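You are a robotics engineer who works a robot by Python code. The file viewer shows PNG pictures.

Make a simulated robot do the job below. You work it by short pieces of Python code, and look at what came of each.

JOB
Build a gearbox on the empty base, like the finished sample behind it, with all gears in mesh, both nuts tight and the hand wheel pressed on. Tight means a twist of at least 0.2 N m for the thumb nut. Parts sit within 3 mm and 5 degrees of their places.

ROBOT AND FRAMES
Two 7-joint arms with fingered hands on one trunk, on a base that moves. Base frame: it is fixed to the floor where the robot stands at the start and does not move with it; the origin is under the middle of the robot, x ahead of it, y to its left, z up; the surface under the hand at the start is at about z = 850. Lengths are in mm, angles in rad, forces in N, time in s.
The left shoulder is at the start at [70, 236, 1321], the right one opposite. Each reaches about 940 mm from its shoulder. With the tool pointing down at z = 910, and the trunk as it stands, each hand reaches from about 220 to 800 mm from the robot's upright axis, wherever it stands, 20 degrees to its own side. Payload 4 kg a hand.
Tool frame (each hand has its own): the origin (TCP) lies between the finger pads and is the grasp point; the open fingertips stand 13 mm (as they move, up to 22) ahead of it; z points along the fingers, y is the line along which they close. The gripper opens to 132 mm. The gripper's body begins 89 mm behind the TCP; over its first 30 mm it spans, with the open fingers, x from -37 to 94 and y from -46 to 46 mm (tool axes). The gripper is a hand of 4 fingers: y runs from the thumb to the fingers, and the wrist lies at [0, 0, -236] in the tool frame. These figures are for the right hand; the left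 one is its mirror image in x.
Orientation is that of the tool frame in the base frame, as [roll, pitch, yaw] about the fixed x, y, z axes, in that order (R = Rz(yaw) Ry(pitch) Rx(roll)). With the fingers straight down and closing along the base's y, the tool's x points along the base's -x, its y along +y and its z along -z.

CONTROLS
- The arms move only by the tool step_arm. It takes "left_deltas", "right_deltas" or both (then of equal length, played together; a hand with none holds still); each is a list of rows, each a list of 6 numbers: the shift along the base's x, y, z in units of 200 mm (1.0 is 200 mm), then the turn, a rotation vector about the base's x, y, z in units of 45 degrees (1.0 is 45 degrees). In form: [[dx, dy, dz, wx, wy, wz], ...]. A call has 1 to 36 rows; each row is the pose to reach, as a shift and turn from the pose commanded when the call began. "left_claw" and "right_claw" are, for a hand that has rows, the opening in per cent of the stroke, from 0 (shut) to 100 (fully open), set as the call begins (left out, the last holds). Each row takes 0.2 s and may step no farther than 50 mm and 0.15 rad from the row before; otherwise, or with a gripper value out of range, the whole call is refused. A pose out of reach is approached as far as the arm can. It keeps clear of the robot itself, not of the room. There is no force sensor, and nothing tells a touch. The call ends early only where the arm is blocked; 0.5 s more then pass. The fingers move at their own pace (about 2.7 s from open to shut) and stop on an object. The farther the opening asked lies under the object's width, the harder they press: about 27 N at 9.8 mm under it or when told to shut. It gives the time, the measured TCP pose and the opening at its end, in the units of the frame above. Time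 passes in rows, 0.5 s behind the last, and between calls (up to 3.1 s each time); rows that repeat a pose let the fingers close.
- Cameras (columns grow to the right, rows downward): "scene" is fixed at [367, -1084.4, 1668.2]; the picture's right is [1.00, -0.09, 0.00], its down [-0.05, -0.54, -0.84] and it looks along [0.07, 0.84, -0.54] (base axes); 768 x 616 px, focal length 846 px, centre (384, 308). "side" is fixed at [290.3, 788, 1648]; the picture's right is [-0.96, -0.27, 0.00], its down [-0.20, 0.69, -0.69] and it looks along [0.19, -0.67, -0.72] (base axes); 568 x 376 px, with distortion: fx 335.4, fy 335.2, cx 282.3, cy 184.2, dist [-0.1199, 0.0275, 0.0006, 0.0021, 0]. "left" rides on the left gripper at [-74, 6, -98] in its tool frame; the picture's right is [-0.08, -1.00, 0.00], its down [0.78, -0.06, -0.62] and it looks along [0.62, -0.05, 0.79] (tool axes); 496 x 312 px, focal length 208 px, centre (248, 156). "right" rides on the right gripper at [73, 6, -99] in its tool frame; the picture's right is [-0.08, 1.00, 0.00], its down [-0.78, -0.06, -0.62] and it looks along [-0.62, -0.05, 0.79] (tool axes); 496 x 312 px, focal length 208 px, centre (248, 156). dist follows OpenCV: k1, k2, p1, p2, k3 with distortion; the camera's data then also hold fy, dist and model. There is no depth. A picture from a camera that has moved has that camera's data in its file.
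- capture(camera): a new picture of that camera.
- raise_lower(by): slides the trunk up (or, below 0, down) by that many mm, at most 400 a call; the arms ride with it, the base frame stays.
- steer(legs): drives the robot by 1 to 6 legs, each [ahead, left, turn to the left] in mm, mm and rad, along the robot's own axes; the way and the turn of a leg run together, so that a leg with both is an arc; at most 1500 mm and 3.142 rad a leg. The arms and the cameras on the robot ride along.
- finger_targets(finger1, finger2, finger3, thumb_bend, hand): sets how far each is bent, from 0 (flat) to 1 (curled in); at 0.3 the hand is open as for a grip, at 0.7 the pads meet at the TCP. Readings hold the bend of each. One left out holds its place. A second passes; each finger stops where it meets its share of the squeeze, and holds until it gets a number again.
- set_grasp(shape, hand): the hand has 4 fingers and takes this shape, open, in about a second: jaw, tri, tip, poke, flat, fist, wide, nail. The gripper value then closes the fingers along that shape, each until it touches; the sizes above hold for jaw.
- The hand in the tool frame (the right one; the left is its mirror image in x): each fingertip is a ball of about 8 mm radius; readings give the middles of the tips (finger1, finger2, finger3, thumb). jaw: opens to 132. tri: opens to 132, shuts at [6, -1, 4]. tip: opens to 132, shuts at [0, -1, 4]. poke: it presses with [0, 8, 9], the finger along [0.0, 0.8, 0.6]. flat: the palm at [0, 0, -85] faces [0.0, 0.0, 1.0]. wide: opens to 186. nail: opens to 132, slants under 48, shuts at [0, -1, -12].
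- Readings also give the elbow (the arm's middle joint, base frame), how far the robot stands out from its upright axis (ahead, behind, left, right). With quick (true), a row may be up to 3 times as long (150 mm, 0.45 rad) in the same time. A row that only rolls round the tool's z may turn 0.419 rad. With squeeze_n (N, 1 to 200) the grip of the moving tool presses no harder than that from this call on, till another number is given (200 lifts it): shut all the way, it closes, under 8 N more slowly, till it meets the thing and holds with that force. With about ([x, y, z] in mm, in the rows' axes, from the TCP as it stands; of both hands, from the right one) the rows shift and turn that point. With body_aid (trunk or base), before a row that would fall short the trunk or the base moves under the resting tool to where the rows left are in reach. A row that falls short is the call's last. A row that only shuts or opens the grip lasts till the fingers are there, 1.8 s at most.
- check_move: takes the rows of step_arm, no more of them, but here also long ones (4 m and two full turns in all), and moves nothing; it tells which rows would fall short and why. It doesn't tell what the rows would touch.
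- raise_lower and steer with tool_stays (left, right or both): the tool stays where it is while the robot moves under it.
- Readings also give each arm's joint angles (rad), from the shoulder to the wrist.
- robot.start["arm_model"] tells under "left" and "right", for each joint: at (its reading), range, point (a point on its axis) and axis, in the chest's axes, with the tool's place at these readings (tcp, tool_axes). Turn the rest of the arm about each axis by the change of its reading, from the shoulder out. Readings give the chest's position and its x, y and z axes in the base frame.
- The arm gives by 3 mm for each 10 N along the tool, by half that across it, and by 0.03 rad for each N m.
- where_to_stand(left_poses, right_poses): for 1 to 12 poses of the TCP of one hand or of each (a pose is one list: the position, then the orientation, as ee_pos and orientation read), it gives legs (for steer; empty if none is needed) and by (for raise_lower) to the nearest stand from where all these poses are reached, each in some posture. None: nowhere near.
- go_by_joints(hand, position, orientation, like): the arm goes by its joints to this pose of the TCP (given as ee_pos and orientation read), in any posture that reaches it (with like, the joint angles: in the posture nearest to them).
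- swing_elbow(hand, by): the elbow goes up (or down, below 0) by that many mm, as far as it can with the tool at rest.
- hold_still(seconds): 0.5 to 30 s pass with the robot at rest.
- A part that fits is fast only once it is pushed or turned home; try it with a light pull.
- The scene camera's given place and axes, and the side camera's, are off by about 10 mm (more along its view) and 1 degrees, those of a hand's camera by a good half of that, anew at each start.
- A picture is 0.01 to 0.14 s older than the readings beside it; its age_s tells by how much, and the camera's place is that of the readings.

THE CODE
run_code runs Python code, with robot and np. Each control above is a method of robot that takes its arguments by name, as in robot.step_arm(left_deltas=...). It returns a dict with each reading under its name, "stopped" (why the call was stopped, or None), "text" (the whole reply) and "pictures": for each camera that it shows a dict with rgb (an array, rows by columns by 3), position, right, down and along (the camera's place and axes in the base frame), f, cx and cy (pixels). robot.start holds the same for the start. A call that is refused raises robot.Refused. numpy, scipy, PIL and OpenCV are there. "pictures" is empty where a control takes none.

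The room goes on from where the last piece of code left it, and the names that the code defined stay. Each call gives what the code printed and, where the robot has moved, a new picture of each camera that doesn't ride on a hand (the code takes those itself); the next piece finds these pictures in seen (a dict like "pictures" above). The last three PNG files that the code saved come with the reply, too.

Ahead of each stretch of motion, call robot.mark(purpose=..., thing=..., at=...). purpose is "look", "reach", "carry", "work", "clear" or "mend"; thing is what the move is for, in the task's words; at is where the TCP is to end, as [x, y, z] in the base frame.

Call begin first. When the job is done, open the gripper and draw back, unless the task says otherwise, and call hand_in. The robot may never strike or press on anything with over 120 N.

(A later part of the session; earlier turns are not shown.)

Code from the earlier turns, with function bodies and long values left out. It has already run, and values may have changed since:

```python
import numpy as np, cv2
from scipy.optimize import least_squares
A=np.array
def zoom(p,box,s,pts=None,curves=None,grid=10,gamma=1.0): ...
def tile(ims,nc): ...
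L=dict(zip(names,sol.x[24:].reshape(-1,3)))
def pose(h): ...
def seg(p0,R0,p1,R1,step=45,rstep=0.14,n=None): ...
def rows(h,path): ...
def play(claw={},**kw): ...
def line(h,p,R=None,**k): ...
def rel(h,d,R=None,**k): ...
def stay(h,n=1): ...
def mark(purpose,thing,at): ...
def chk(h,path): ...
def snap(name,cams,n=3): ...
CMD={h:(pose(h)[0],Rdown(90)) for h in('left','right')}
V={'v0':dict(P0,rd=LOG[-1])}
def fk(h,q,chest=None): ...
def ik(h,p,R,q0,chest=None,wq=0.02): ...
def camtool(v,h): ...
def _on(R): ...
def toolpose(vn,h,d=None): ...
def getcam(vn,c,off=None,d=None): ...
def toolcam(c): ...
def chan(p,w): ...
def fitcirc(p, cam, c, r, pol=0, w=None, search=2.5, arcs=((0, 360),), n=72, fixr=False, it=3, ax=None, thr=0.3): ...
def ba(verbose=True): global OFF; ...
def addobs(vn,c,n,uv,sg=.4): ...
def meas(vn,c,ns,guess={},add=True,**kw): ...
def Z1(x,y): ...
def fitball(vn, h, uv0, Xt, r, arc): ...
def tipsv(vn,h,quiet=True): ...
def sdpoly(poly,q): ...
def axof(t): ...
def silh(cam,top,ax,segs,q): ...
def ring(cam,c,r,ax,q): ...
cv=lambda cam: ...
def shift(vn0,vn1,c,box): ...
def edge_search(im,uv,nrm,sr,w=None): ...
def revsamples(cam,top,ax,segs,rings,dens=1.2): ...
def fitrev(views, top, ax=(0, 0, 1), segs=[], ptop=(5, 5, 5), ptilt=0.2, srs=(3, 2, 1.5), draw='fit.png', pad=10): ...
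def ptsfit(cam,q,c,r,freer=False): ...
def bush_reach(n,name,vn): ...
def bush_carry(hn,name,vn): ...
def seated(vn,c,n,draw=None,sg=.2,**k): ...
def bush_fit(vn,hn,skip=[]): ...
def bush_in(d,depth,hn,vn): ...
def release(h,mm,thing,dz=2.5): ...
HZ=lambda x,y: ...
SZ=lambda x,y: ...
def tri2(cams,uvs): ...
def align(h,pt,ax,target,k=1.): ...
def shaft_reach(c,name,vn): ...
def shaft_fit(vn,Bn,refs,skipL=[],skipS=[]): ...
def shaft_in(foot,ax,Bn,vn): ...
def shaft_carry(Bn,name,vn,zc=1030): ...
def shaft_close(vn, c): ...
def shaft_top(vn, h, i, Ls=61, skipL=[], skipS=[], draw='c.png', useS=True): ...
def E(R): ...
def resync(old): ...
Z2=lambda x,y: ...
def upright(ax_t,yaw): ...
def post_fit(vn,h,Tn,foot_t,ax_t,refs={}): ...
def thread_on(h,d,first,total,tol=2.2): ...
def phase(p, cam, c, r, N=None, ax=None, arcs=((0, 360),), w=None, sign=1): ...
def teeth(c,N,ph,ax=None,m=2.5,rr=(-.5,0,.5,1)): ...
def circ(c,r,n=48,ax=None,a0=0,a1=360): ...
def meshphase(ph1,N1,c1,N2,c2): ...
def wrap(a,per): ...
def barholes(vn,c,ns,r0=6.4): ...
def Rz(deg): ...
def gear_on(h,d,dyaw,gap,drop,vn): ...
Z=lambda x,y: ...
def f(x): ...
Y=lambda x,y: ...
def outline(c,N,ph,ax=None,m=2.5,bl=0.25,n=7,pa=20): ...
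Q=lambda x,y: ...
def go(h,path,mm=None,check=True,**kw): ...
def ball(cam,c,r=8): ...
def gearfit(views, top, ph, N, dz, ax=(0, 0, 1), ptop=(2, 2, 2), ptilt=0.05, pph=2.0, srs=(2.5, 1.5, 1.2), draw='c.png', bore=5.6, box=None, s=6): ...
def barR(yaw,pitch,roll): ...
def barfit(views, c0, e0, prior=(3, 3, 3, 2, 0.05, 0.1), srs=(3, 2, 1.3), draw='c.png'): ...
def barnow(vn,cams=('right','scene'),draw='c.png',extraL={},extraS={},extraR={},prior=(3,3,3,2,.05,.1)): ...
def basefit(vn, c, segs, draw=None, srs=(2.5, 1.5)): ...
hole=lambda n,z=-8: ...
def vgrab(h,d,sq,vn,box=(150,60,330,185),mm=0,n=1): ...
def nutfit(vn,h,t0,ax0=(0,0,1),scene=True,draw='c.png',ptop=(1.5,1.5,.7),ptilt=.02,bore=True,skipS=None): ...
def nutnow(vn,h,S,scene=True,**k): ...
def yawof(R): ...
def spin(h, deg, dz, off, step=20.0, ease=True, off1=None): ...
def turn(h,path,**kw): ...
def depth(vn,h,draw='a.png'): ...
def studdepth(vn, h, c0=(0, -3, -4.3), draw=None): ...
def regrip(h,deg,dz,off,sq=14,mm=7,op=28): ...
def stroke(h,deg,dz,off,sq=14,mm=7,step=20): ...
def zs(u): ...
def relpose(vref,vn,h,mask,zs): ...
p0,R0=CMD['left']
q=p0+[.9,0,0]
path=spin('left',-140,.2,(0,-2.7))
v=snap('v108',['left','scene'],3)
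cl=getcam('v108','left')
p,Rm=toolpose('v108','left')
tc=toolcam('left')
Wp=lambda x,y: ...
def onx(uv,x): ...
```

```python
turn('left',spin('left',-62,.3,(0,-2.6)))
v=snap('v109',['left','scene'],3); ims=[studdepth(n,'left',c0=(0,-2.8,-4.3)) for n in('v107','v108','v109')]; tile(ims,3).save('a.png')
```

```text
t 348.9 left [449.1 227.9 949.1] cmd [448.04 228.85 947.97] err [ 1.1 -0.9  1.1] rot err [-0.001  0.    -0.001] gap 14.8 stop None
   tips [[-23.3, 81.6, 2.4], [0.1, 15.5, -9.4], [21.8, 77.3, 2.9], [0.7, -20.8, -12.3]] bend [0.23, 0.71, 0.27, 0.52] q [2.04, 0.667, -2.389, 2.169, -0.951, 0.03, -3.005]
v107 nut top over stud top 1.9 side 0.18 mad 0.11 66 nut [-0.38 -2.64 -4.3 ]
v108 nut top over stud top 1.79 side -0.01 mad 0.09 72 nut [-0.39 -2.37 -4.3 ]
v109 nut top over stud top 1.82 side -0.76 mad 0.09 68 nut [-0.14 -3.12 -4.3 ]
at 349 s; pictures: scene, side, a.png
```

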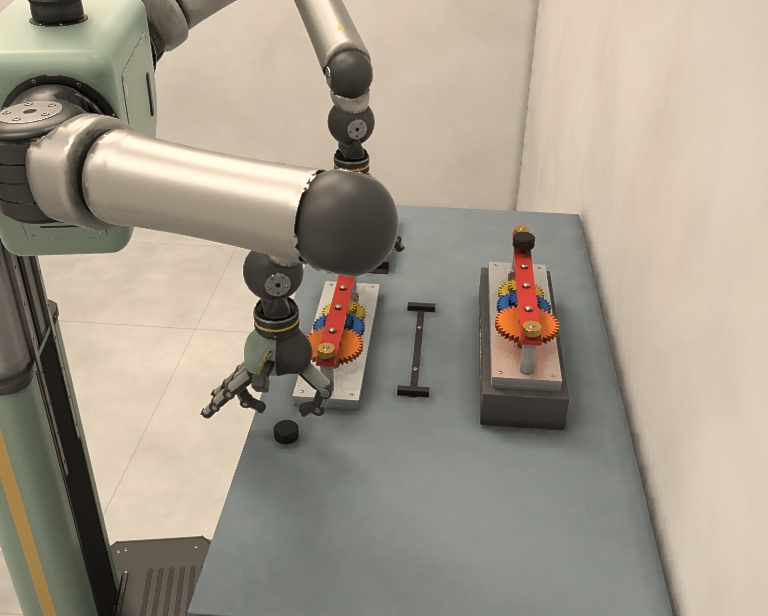

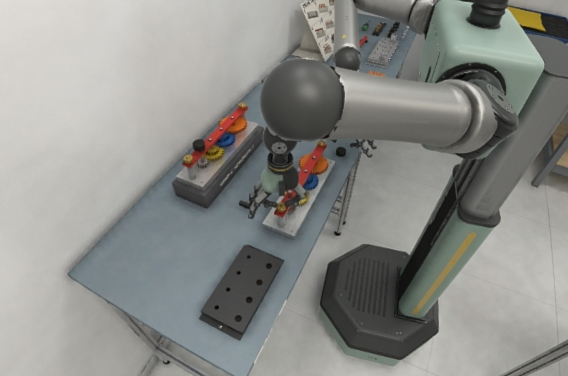

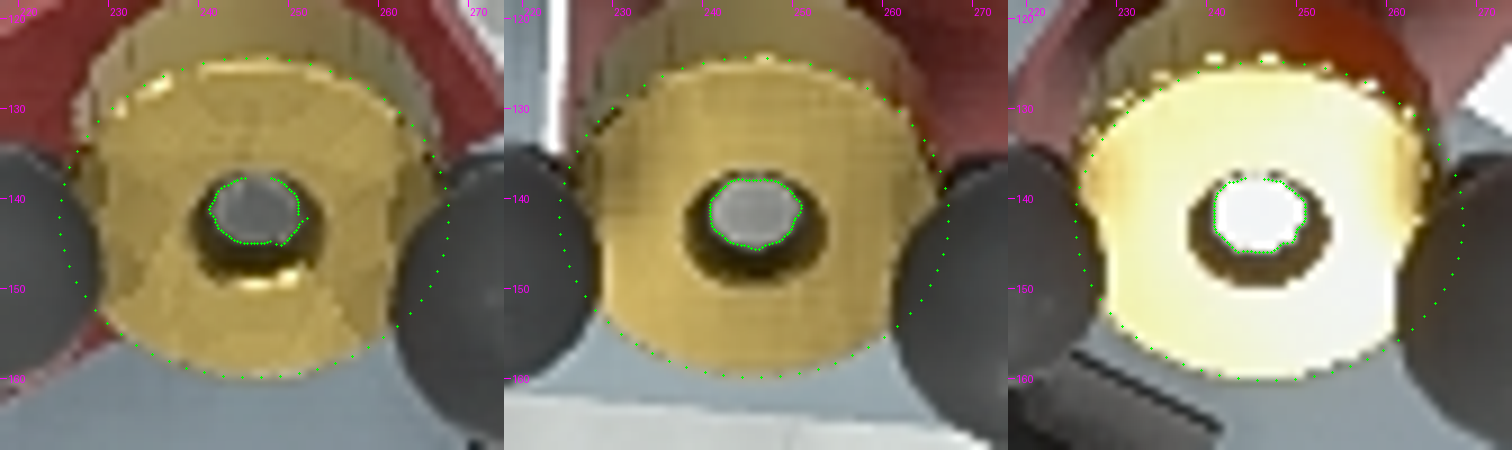

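```python
def regripL(deg,dz,off,off1=None,op=28,lift=6.):
    path=spin('left',deg,dz,off,step=23,off1=off1); n=len(path); prof=np.interp(np.arange(1,n+1)/n,[0,.2,.55,1],[0,lift,lift,0])
    turn('left',stay('left')+[(q+[0,0,z],R) for (q,R),z in zip(path,prof)],mm=op)
regripL(204,-.5,(0,-2.6),(0,-2.0))
snap('v110',['left','scene'],3); ims=[studdepth('v110','left',c0=(0,-2,-4.5))]
stroke('left',199,-.7,(0,-2.0),sq=27,mm=5)
snap('v111',['left','scene'],3); ims.append(studdepth('v111','left',c0=(0,-2,-4.5))); tile(ims,2).save('a.png'); print(yawof(CMD['left'][1]))
```

```text
refused: row 2 steps farther than a row can; nothing moved
t 353.0 left [444.4 226.  946.7] cmd [444.15 226.57 947.47] err [ 0.2 -0.6 -0.8] rot err [-0.     0.005  0.001] gap 28.3 stop None
   tips [[-22.4, 103.2, -12.8], [-0.1, 21.8, -9.8], [22.8, 103.3, -11.9], [0.2, -24.5, -11.7]] bend [0.01, 0.66, 0.01, 0.5] q [1.794, 0.796, -2.056, 2.159, -1.216, -0.045, 0.511]
v110 nut top over stud top 1.52 side 0.03 mad 0.07 72 nut [ 0.67 -1.73 -4.5 ]
t 356.4 left [447.6 228.8 946.5] cmd [447.41 228.81 946.77] err [ 0.2 -0.  -0.3] rot err [-0.005  0.001 -0.002] gap 17.0 stop None
   tips [[-23.1, 83.9, 0.0], [0.9, 15.8, -10.0], [22.6, 84.4, 0.2], [0.1, -21.6, -12.3]] bend [0.21, 0.71, 0.2, 0.52] q [1.925, 0.745, -2.232, 2.159, -1.082, -0.003, -2.951]
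v111 nut top over stud top 1.5 side 0.0 mad 0.15 72 nut [ 0.58 -1.72 -4.5 ]
25.00000000000004
at 356 s; pictures: scene, side, a.png
```

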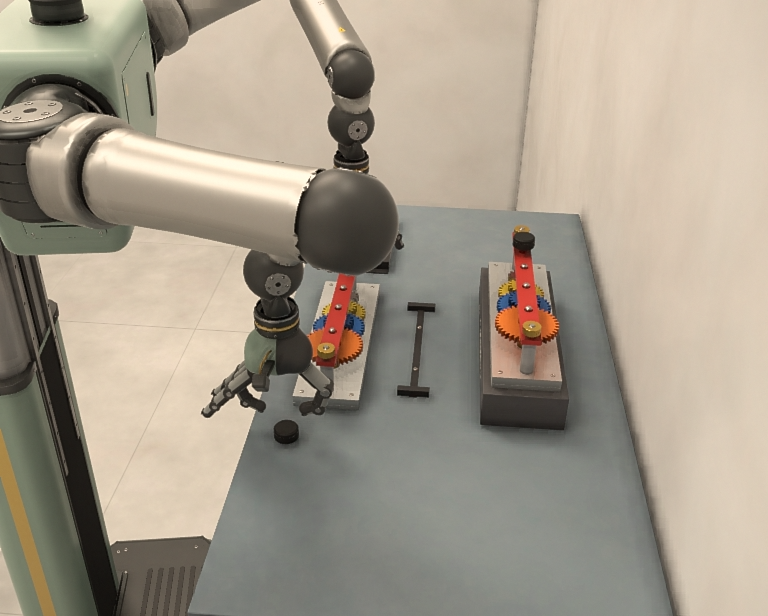

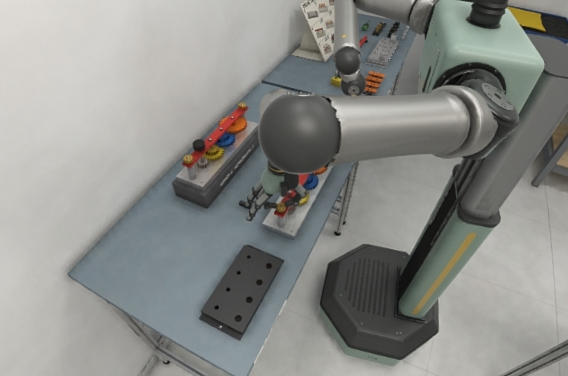

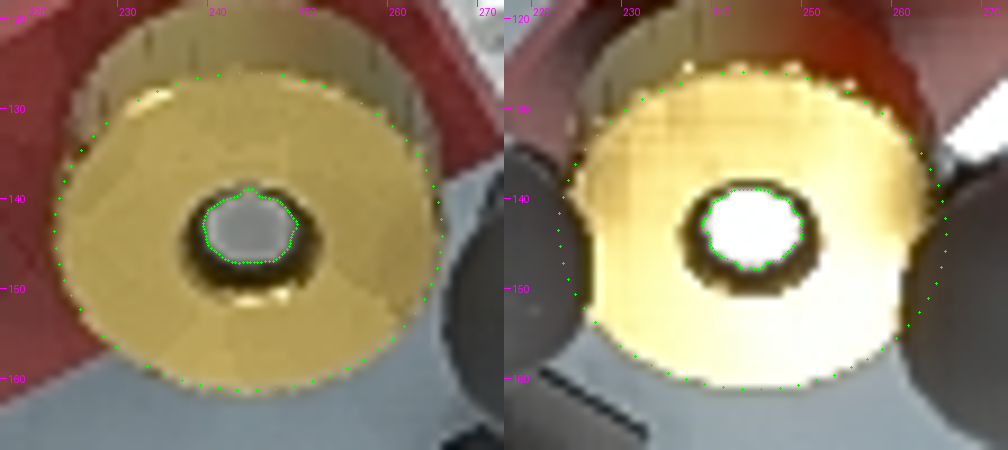

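```python
def regripL(deg,dz,off,op=28,lift=5.):
    p0,R0=CMD['left']; o=A([*off,0.]); c=p0+R0@o; n=int(np.ceil((deg-8-12)/23)); a=np.r_[8,8+(deg-20)*np.arange(1,n+1)/n,deg]; z=np.full(len(a),lift); z[-5:]=np.linspace(lift,dz,6)[1:]
    turn('left',stay('left')+[(c-Rz(t)@R0@o+[0,0,zz],Rz(t)@R0) for t,zz in zip(a,z)],mm=op)
regripL(199,0,(0,-2.0))
snap('v112',['left','scene'],3); ims=[studdepth('v112','left',c0=(0,-2,-4.5))]; ims[0].save('a.png')
```

```text
t 359.9 left [445.3 226.6 946.7] cmd [444.15 226.57 946.77] err [ 1.1  0.  -0.1] rot err [-0.     0.006 -0.   ] gap 28.1 stop None
   tips [[-23.4, 102.0, -11.3], [0.1, 21.7, -10.2], [23.4, 102.1, -12.0], [0.4, -23.6, -12.9]] bend [0.01, 0.66, 0.01, 0.5] q [1.745, 0.812, -1.997, 2.15, -1.255, -0.061, 0.501]
v112 nut top over stud top 1.01 side -0.03 mad 0.06 72 nut [ 0.09 -1.23 -4.5 ]
at 360 s; pictures: scene, side, a.png
```

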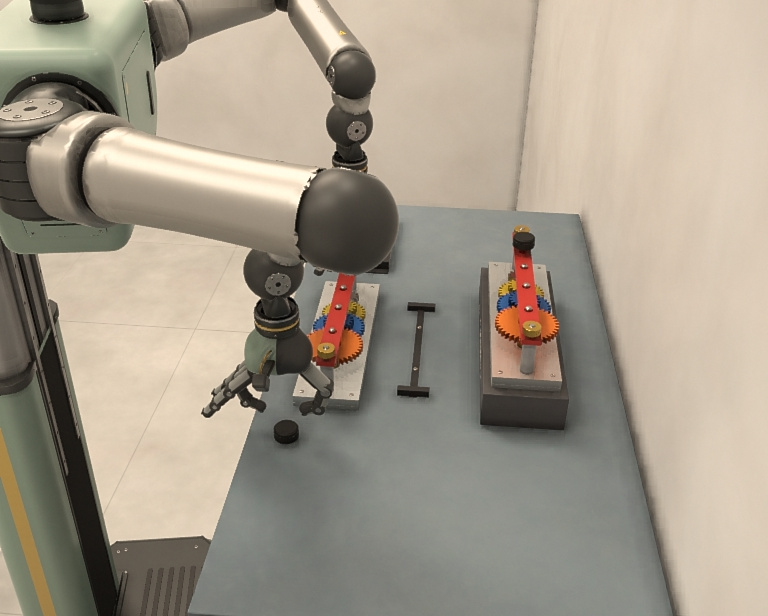

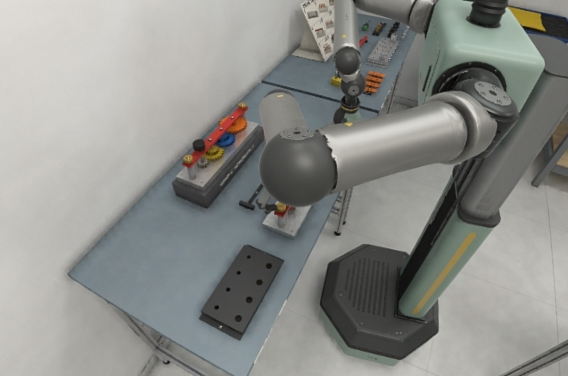

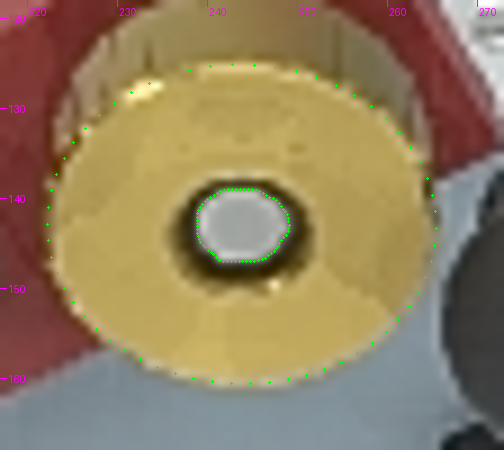

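```python
ims=[]
for i in range(3):
    stroke('left',199,-.7,(0,-2.0),sq=27,mm=5)
    regripL(199,0,(0,-2.0))
    n=f'v{113+i}'; snap(n,['left'],3); ims.append(studdepth(n,'left',c0=(0,-2,-4.5)))
tile(ims,3).save('a.png')
```

```text
t 363.4 left [447.9 228.7 947.4] cmd [447.41 228.81 946.07] err [ 0.5 -0.1  1.3] rot err [-0.007 -0.005 -0.003] gap 16.3 stop None
   tips [[-23.3, 78.4, 4.0], [-0.3, 15.2, -10.5], [23.1, 86.3, 1.0], [0.0, -20.9, -12.1]] bend [0.26, 0.71, 0.17, 0.52] q [1.913, 0.75, -2.227, 2.161, -1.082, -0.021, -2.955]
t 366.9 left [444.2 227.5 946.2] cmd [444.15 226.57 946.07] err [0.  0.9 0.1] rot err [-0.003  0.002  0.002] gap 28.3 stop None
   tips [[-22.8, 103.2, -11.7], [0.8, 21.6, -9.5], [22.4, 103.3, -11.9], [0.3, -23.5, -12.0]] bend [0.01, 0.66, 0.01, 0.5] q [1.751, 0.813, -2.005, 2.154, -1.248, -0.061, 0.503]
v113 nut top over stud top 0.32 side -0.07 mad 0.03 72 nut [ 0.67 -1.46 -4.5 ]
t 370.2 left [448.1 227.  945.9] cmd [447.41 228.81 945.37] err [ 0.7 -1.8  0.5] rot err [-0.006  0.003 -0.01 ] gap 15.8 stop None
   tips [[-22.4, 83.2, 1.1], [0.5, 16.0, -10.8], [22.5, 81.4, 0.6], [-0.2, -20.5, -12.4]] bend [0.21, 0.71, 0.22, 0.53] q [1.922, 0.74, -2.241, 2.155, -1.072, -0.01, -2.96]
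t 373.7 left [445.9 227.5 945.9] cmd [444.15 226.57 945.37] err [1.7 0.9 0.5] rot err [-0.001  0.005  0.005] gap 28.4 stop None
   tips [[-22.6, 101.4, -9.6], [0.4, 22.4, -10.2], [23.0, 101.8, -12.1], [-0.7, -23.6, -12.1]] bend [0.02, 0.66, 0.01, 0.5] q [1.747, 0.808, -2.007, 2.147, -1.246, -0.063, 0.504]
v114 nut top over stud top -0.3 side -0.06 mad 0.08 72 nut [ 0.15 -0.88 -4.5 ]
t 377.1 left [448.2 228.3 945.2] cmd [447.41 228.81 944.67] err [ 0.8 -0.5  0.5] rot err [-0.002  0.003 -0.006] gap 16.2 stop None
   tips [[-23.4, 78.7, 3.9], [0.5, 15.6, -10.1], [23.0, 79.3, 3.3], [-0.3, -20.8, -12.0]] bend [0.25, 0.71, 0.25, 0.52] q [1.873, 0.764, -2.176, 2.15, -1.122, -0.026, -2.971]
t 380.6 left [446.1 227.3 944.1] cmd [444.15 226.57 944.67] err [ 1.9  0.7 -0.6] rot err [-0.003  0.002  0.002] gap 28.4 stop None
   tips [[-22.1, 101.4, -11.7], [0.0, 22.0, -9.7], [23.0, 100.8, -10.2], [0.1, -23.8, -12.0]] bend [0.01, 0.66, 0.02, 0.5] q [1.707, 0.822, -1.957, 2.147, -1.279, -0.075, 0.494]
v115 nut top over stud top -0.82 side -0.31 mad 0.06 72 nut [ 0.3  -1.67 -4.5 ]
at 381 s; pictures: scene, side, a.png
```

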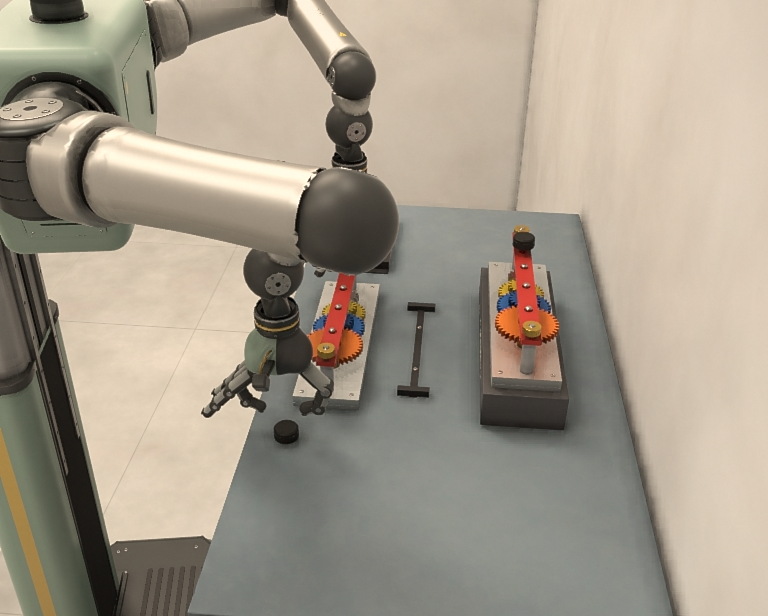

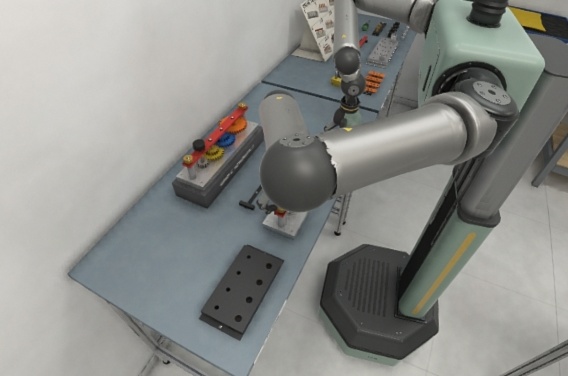

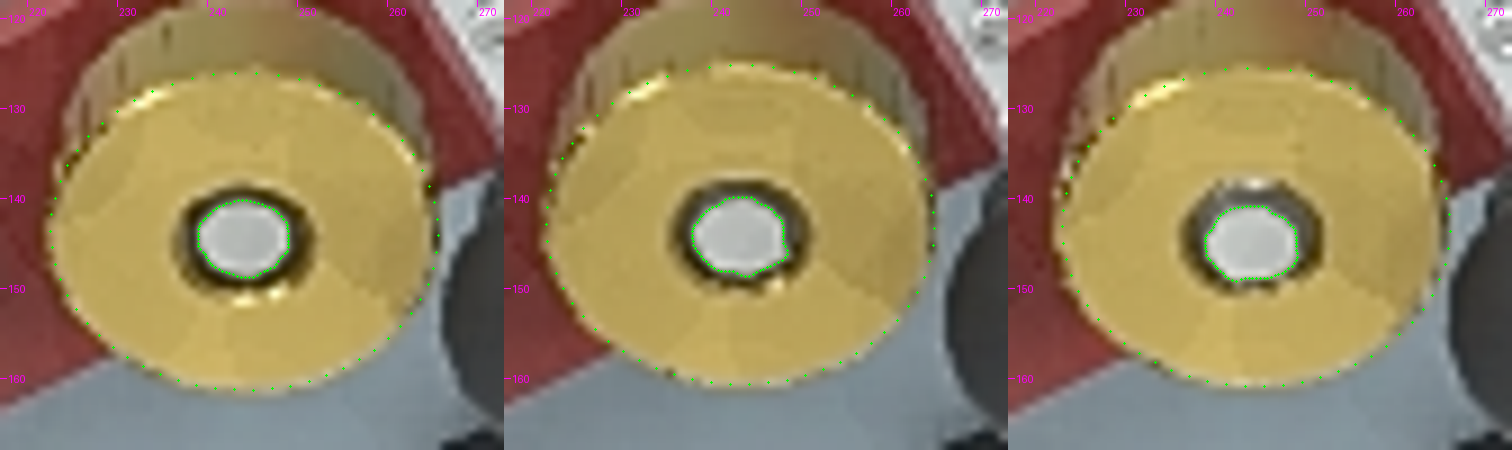

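```python
import inspect
mark('work','left thumb nut',CMD['left'][0]+[0,0,-.7])
stroke('left',199,-.7,(0,-2.0),sq=27,mm=5)
regripL(199,0,(0,-2.0))
snap('v116',['left'],3); studdepth('v116','left',c0=(0,-2,-4.5)).save('a.png')
```

```text
t 383.9 left [448.4 228.1 945.4] cmd [447.41 228.81 943.97] err [ 1.  -0.7  1.4] rot err [-0.002  0.003 -0.004] gap 17.3 stop None
   tips [[-23.1, 82.8, 1.3], [0.8, 15.3, -10.5], [23.5, 83.8, 0.7], [-0.2, -21.5, -11.9]] bend [0.22, 0.71, 0.21, 0.52] q [1.871, 0.761, -2.183, 2.149, -1.115, -0.028, -2.967]
t 387.4 left [444.5 227.4 943.2] cmd [444.15 226.57 943.97] err [ 0.3  0.8 -0.8] rot err [ 0.003  0.002 -0.002] gap 28.0 stop None
   tips [[-23.7, 101.6, -12.0], [0.3, 22.0, -11.9], [22.9, 99.5, -9.9], [0.7, -23.8, -12.6]] bend [0.01, 0.67, 0.03, 0.5] q [1.721, 0.817, -1.969, 2.15, -1.274, -0.072, 0.497]
v116 nut top over stud top -1.88 side -0.02 mad 0.1 67 nut [ 0.67 -1.78 -4.5 ]
at 387 s; pictures: scene, side, a.png
```

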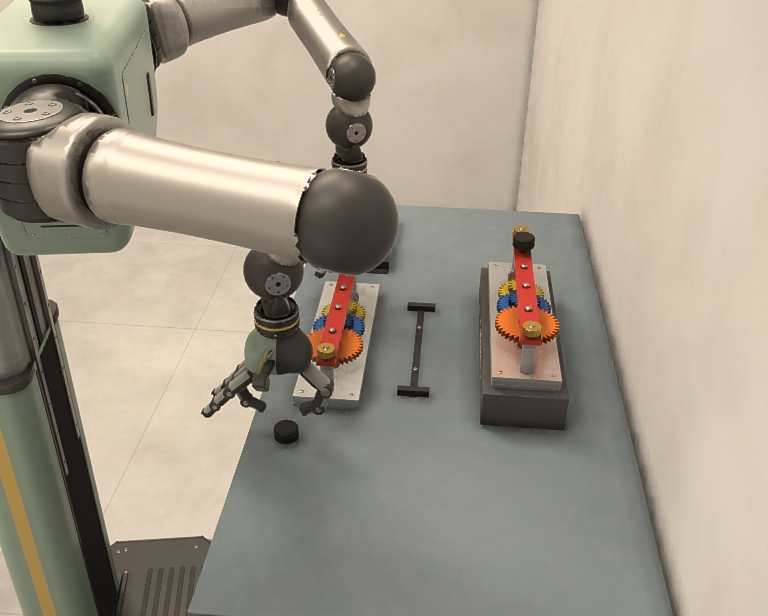

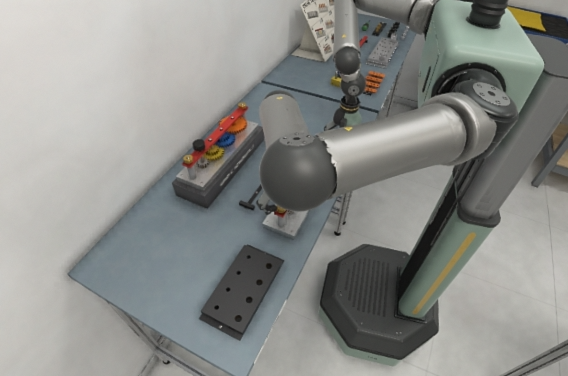

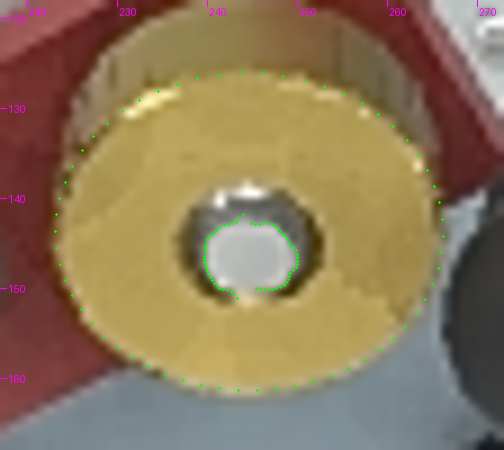

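```python
mark('work','left thumb nut',CMD['left'][0]+[0,0,-.7])
stroke('left',199,-.7,(0,-2.0),sq=27,mm=5)
snap('v117',['left'],3); studdepth('v117','left',c0=(0,-2,-4.5)).save('a.png')
```

```text
t 391.0 left [447.8 228.5 944.1] cmd [447.41 228.81 943.27] err [ 0.4 -0.3  0.8] rot err [-0.004 -0.003 -0.008] gap 15.9 stop None
   tips [[-23.4, 80.5, 3.7], [-0.1, 16.1, -10.7], [22.5, 86.4, 0.5], [0.3, -20.3, -11.7]] bend [0.24, 0.71, 0.17, 0.53] q [1.874, 0.764, -2.183, 2.152, -1.112, -0.033, -2.971]
v117 nut top over stud top -2.14 side -0.23 mad 0.1 69 nut [ 0.51 -1.72 -4.5 ]
at 391 s; pictures: scene, side, a.png
```

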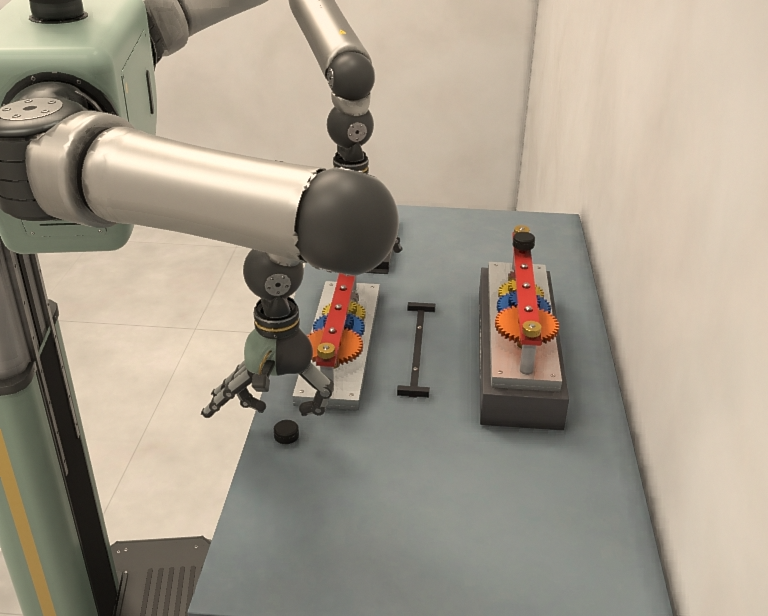

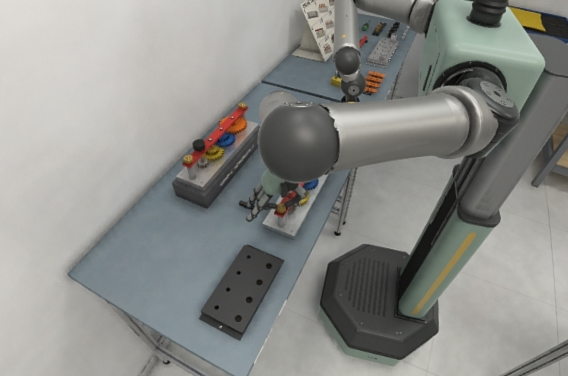

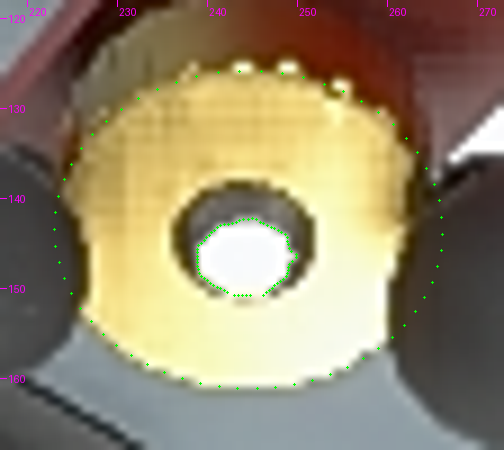

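```python
mark('work','left thumb nut',[444.15,226.57,943.3])
regripL(199,0,(0,-2.0))
snap('v118',['left'],3); studdepth('v118','left',c0=(0,-2,-4.5)).save('a.png')
```

```text
t 394.5 left [445.3 225.8 945. ] cmd [444.15 226.57 943.27] err [ 1.1 -0.8  1.7] rot err [0.001 0.002 0.003] gap 27.3 stop None
   tips [[-23.6, 103.5, -12.8], [-0.4, 22.2, -10.2], [22.9, 101.5, -12.2], [-0.5, -24.1, -12.3]] bend [0.01, 0.67, 0.01, 0.5] q [1.703, 0.822, -1.95, 2.149, -1.285, -0.077, 0.497]
v118 nut top over stud top -2.33 side 0.11 mad 0.07 72 nut [-0.11 -1.74 -4.5 ]
at 395 s; pictures: scene, side, a.png
```

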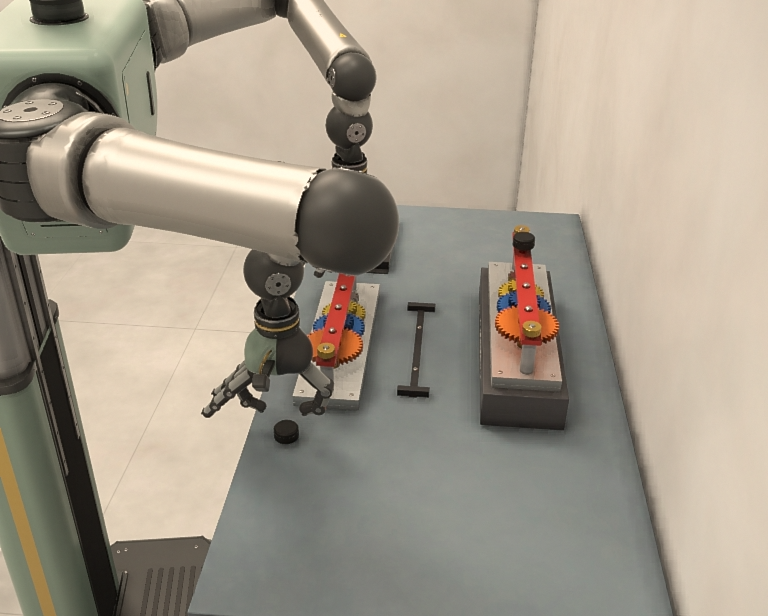

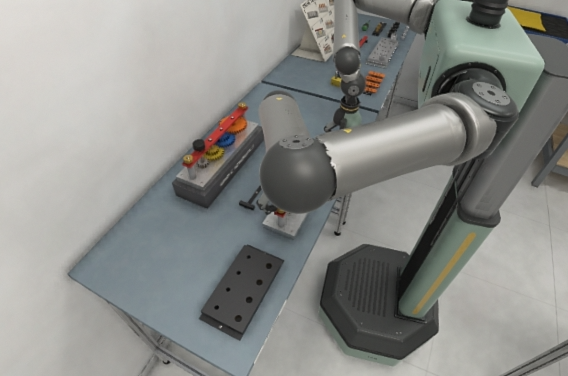

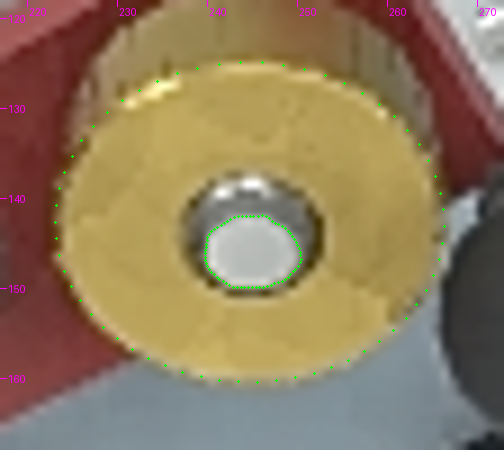

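```python
p0,R0=CMD['left']
t=A([p0[0],p0[1],936.6])
mark('reach','left thumb nut',t)
go('left',[(p0,R0),(p0+[0,0,-3.5],R0),(t,R0)],mm=33)
snap('v119',['left'],3); studdepth('v119','left',c0=(0,-2,-12.0)).save('a.png')
zoom(V['v119']['left'],(150,60,350,220),5,gamma=.7).save('b.png')
```

```text
t 395.7 left [443.7 227.1 936.3] cmd [444.15 226.57 936.6 ] err [-0.5  0.5 -0.3] rot err [-0.     0.002 -0.002] gap 30.9 stop None
   tips [[-23.6, 103.5, -12.8], [0.4, 25.2, -10.4], [22.9, 101.5, -12.2], [0.5, -26.4, -11.4]] bend [0.01, 0.64, 0.01, 0.5] q [1.688, 0.82, -1.957, 2.138, -1.274, -0.093, 0.483]
v119 nut top over stud top -2.29 side 0.0 mad 0.04 72 nut [  0.17  -1.36 -12.  ]
at 396 s; pictures: scene, side, a.png, b.png
```

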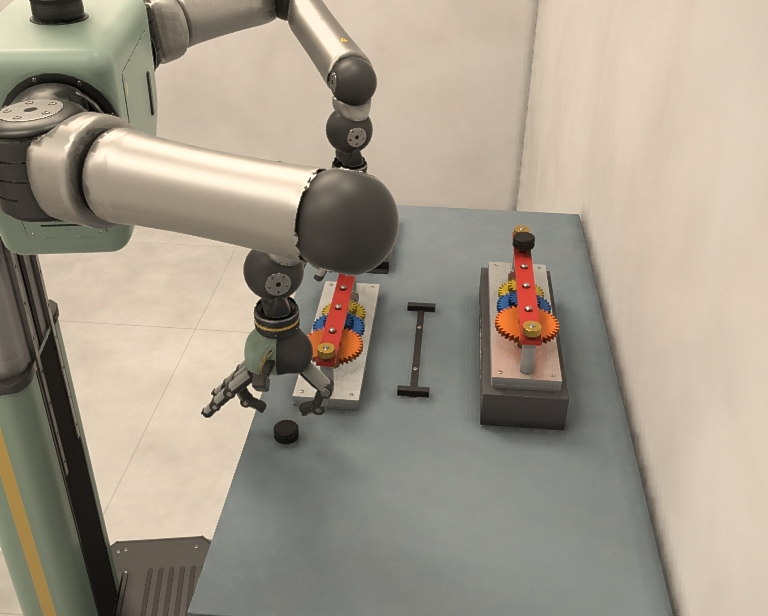

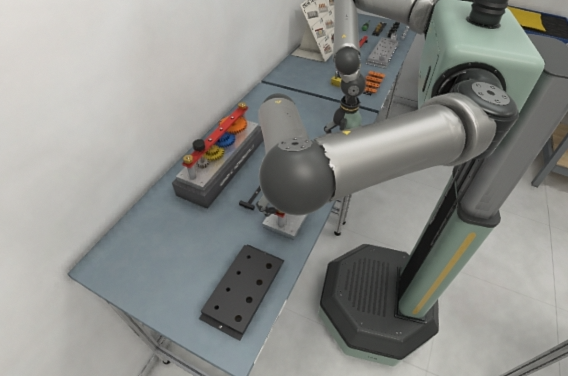

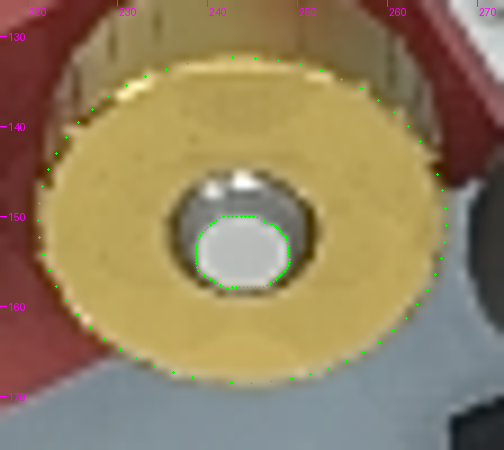

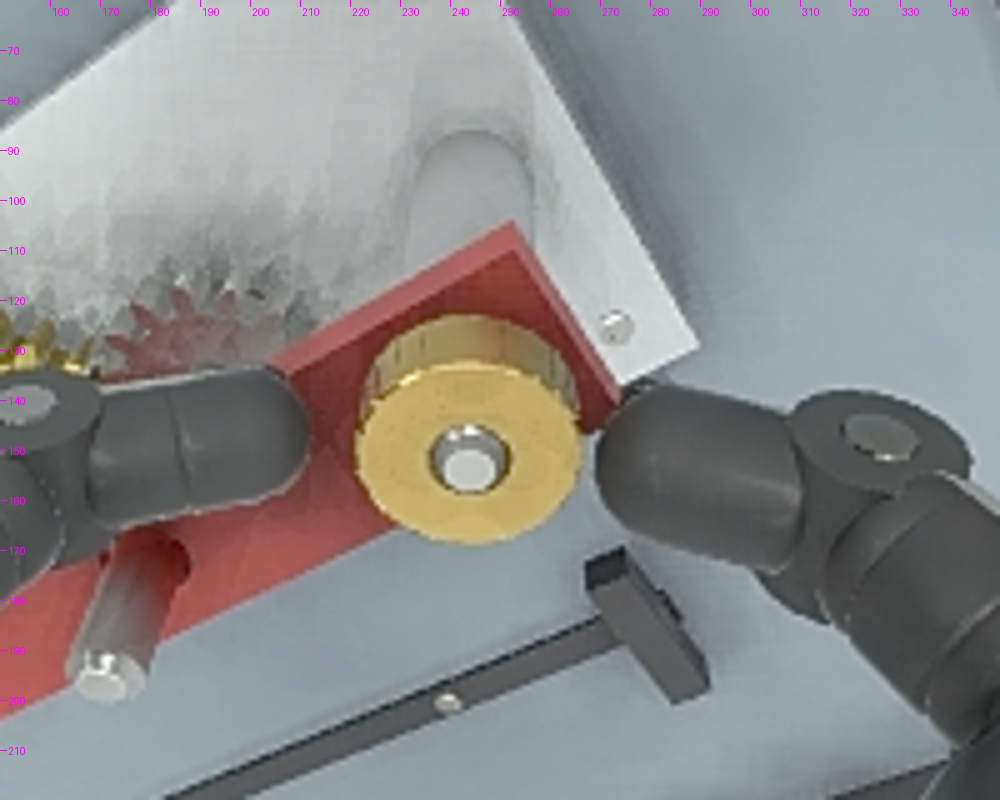

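```python
mark('work','left thumb nut',CMD['left'][0]+[0,0,-.5])
stroke('left',122,-.5,(0,-2.0),sq=27,mm=5,step=15)
snap('v120',['left'],3); studdepth('v120','left',c0=(0,-2,-12.0)).save('a.png')
zoom(V['v120']['left'],(150,60,350,220),5,gamma=.7).save('b.png')
```

```text
t 398.9 left [445.1 229.3 935.4] cmd [445.18 229.92 936.1 ] err [-0.1 -0.6 -0.7] rot err [ 0.007  0.    -0.002] gap 18.5 stop None
   tips [[-23.1, 87.4, 0.3], [-0.6, 16.7, -11.2], [22.9, 85.9, 0.2], [-0.2, -20.0, -11.9]] bend [0.17, 0.71, 0.17, 0.53] q [1.803, 0.78, -2.114, 2.145, -1.169, -0.063, -1.627]
v120 nut top over stud top -2.73 side -0.06 mad 0.07 57 nut [ -0.82  -0.99 -12.  ]
at 399 s; pictures: scene, side, a.png, b.png
```

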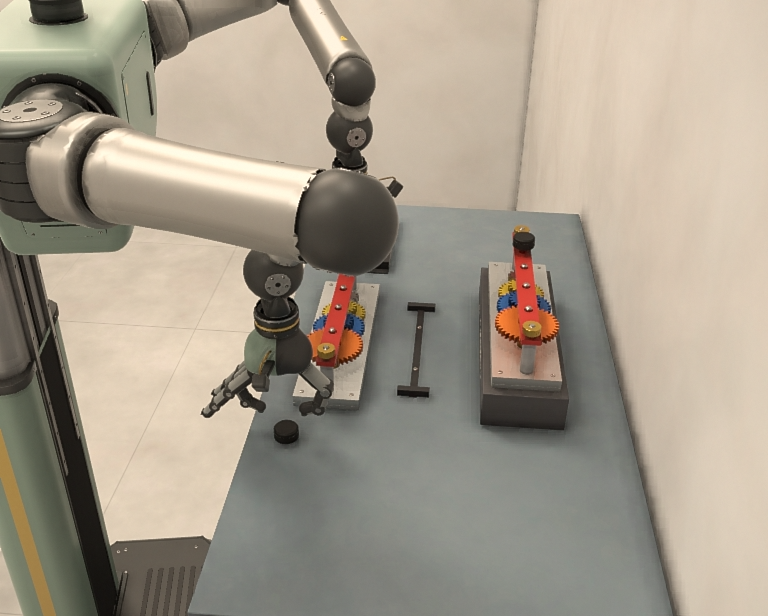

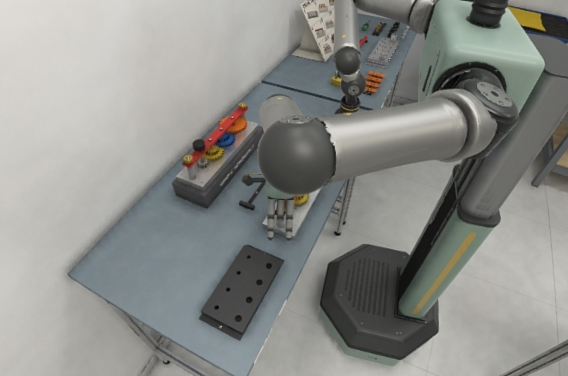

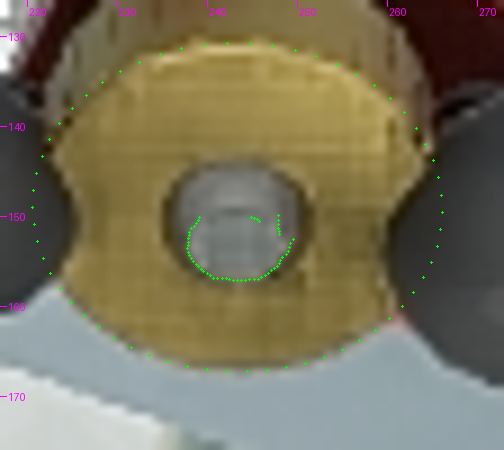

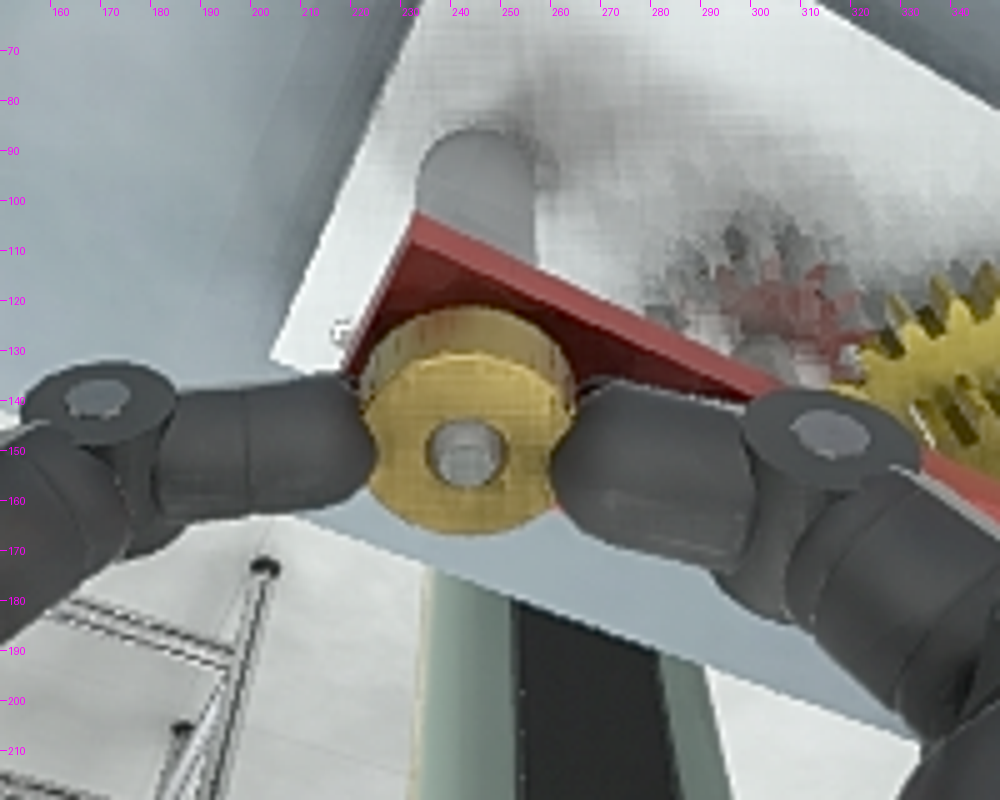

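```python
mark('work','left thumb nut',[444.15,226.57,936.2])
regripL(122,0.1,(0,-2.0),op=33,lift=3.)
snap('v121',['left'],3); studdepth('v121','left',c0=(0,-2,-12.0)).save('a.png')
zoom(V['v121']['left'],(150,60,350,220),5,gamma=.7).save('b.png')
```

```text
t 402.0 left [444.4 227.1 934.9] cmd [444.15 226.57 936.2 ] err [ 0.2  0.5 -1.3] rot err [-0.002  0.009 -0.   ] gap 32.7 stop None
   tips [[-23.2, 102.0, -12.2], [-0.1, 23.8, -11.4], [22.4, 103.3, -12.1], [-0.1, -26.9, -11.9]] bend [0.02, 0.65, 0.01, 0.5] q [1.707, 0.812, -1.983, 2.136, -1.258, -0.082, 0.489]
v121 nut top over stud top -2.46 side 0.11 mad 0.05 72 nut [  0.32  -1.45 -12.  ]
at 402 s; pictures: scene, side, a.png, b.png
```

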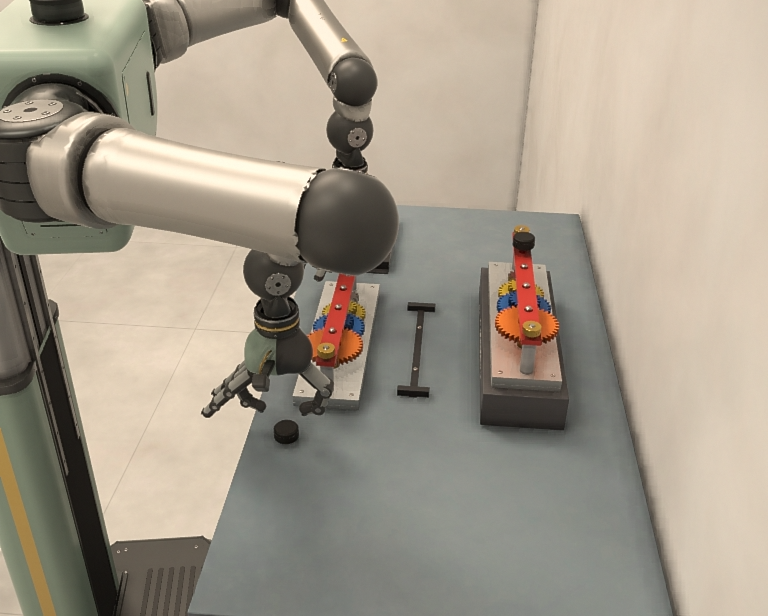

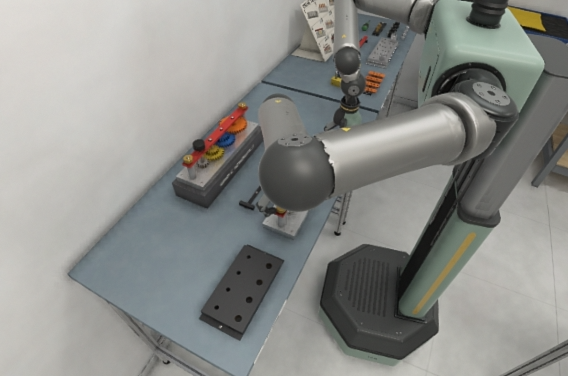

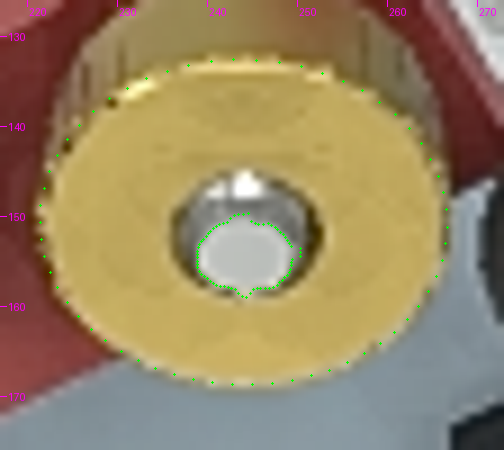

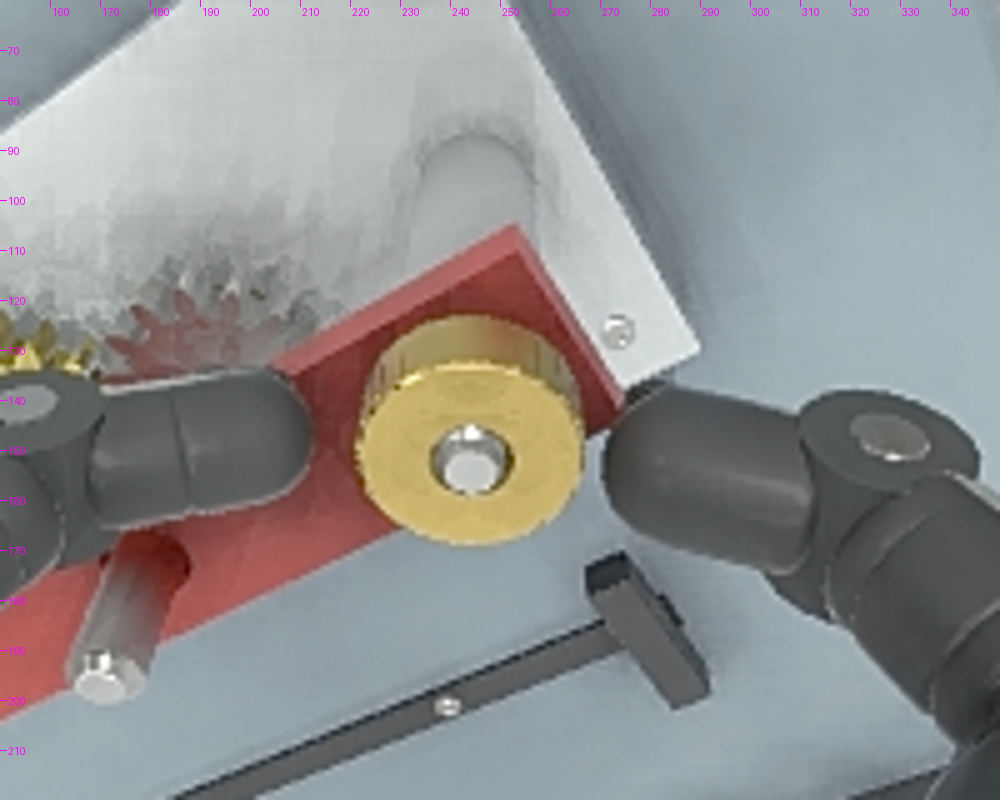

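```python
mark('work','left thumb nut',CMD['left'][0]+[0,0,-.5])
stroke('left',122,-.4,(0,-2.0),sq=27,mm=5,step=13)
snap('v122',['left'],3); studdepth('v122','left',c0=(0,-2,-12.0)).save('a.png')
zoom(V['v122']['left'],(150,60,350,220),5,gamma=.7).save('b.png')
```

```text
t 405.5 left [430.7 227.4 935.1] cmd [445.18 229.92 935.8 ] err [-14.5  -2.5  -0.7] rot err [-0.004  0.015 -0.007] gap 11.9 stop None
   tips [[-22.9, 79.7, 3.2], [0.3, 11.7, -12.0], [22.3, 78.7, 3.8], [0.3, -18.3, -13.1]] bend [0.24, 0.73, 0.26, 0.54] q [1.789, 0.791, -2.107, 2.159, -1.169, -0.059, -1.628]
v122 nut top over stud top -2.53 side -0.16 mad 0.19 45 nut [ -1.33  -2.17 -12.  ]
at 406 s; pictures: scene, side, a.png, b.png
```

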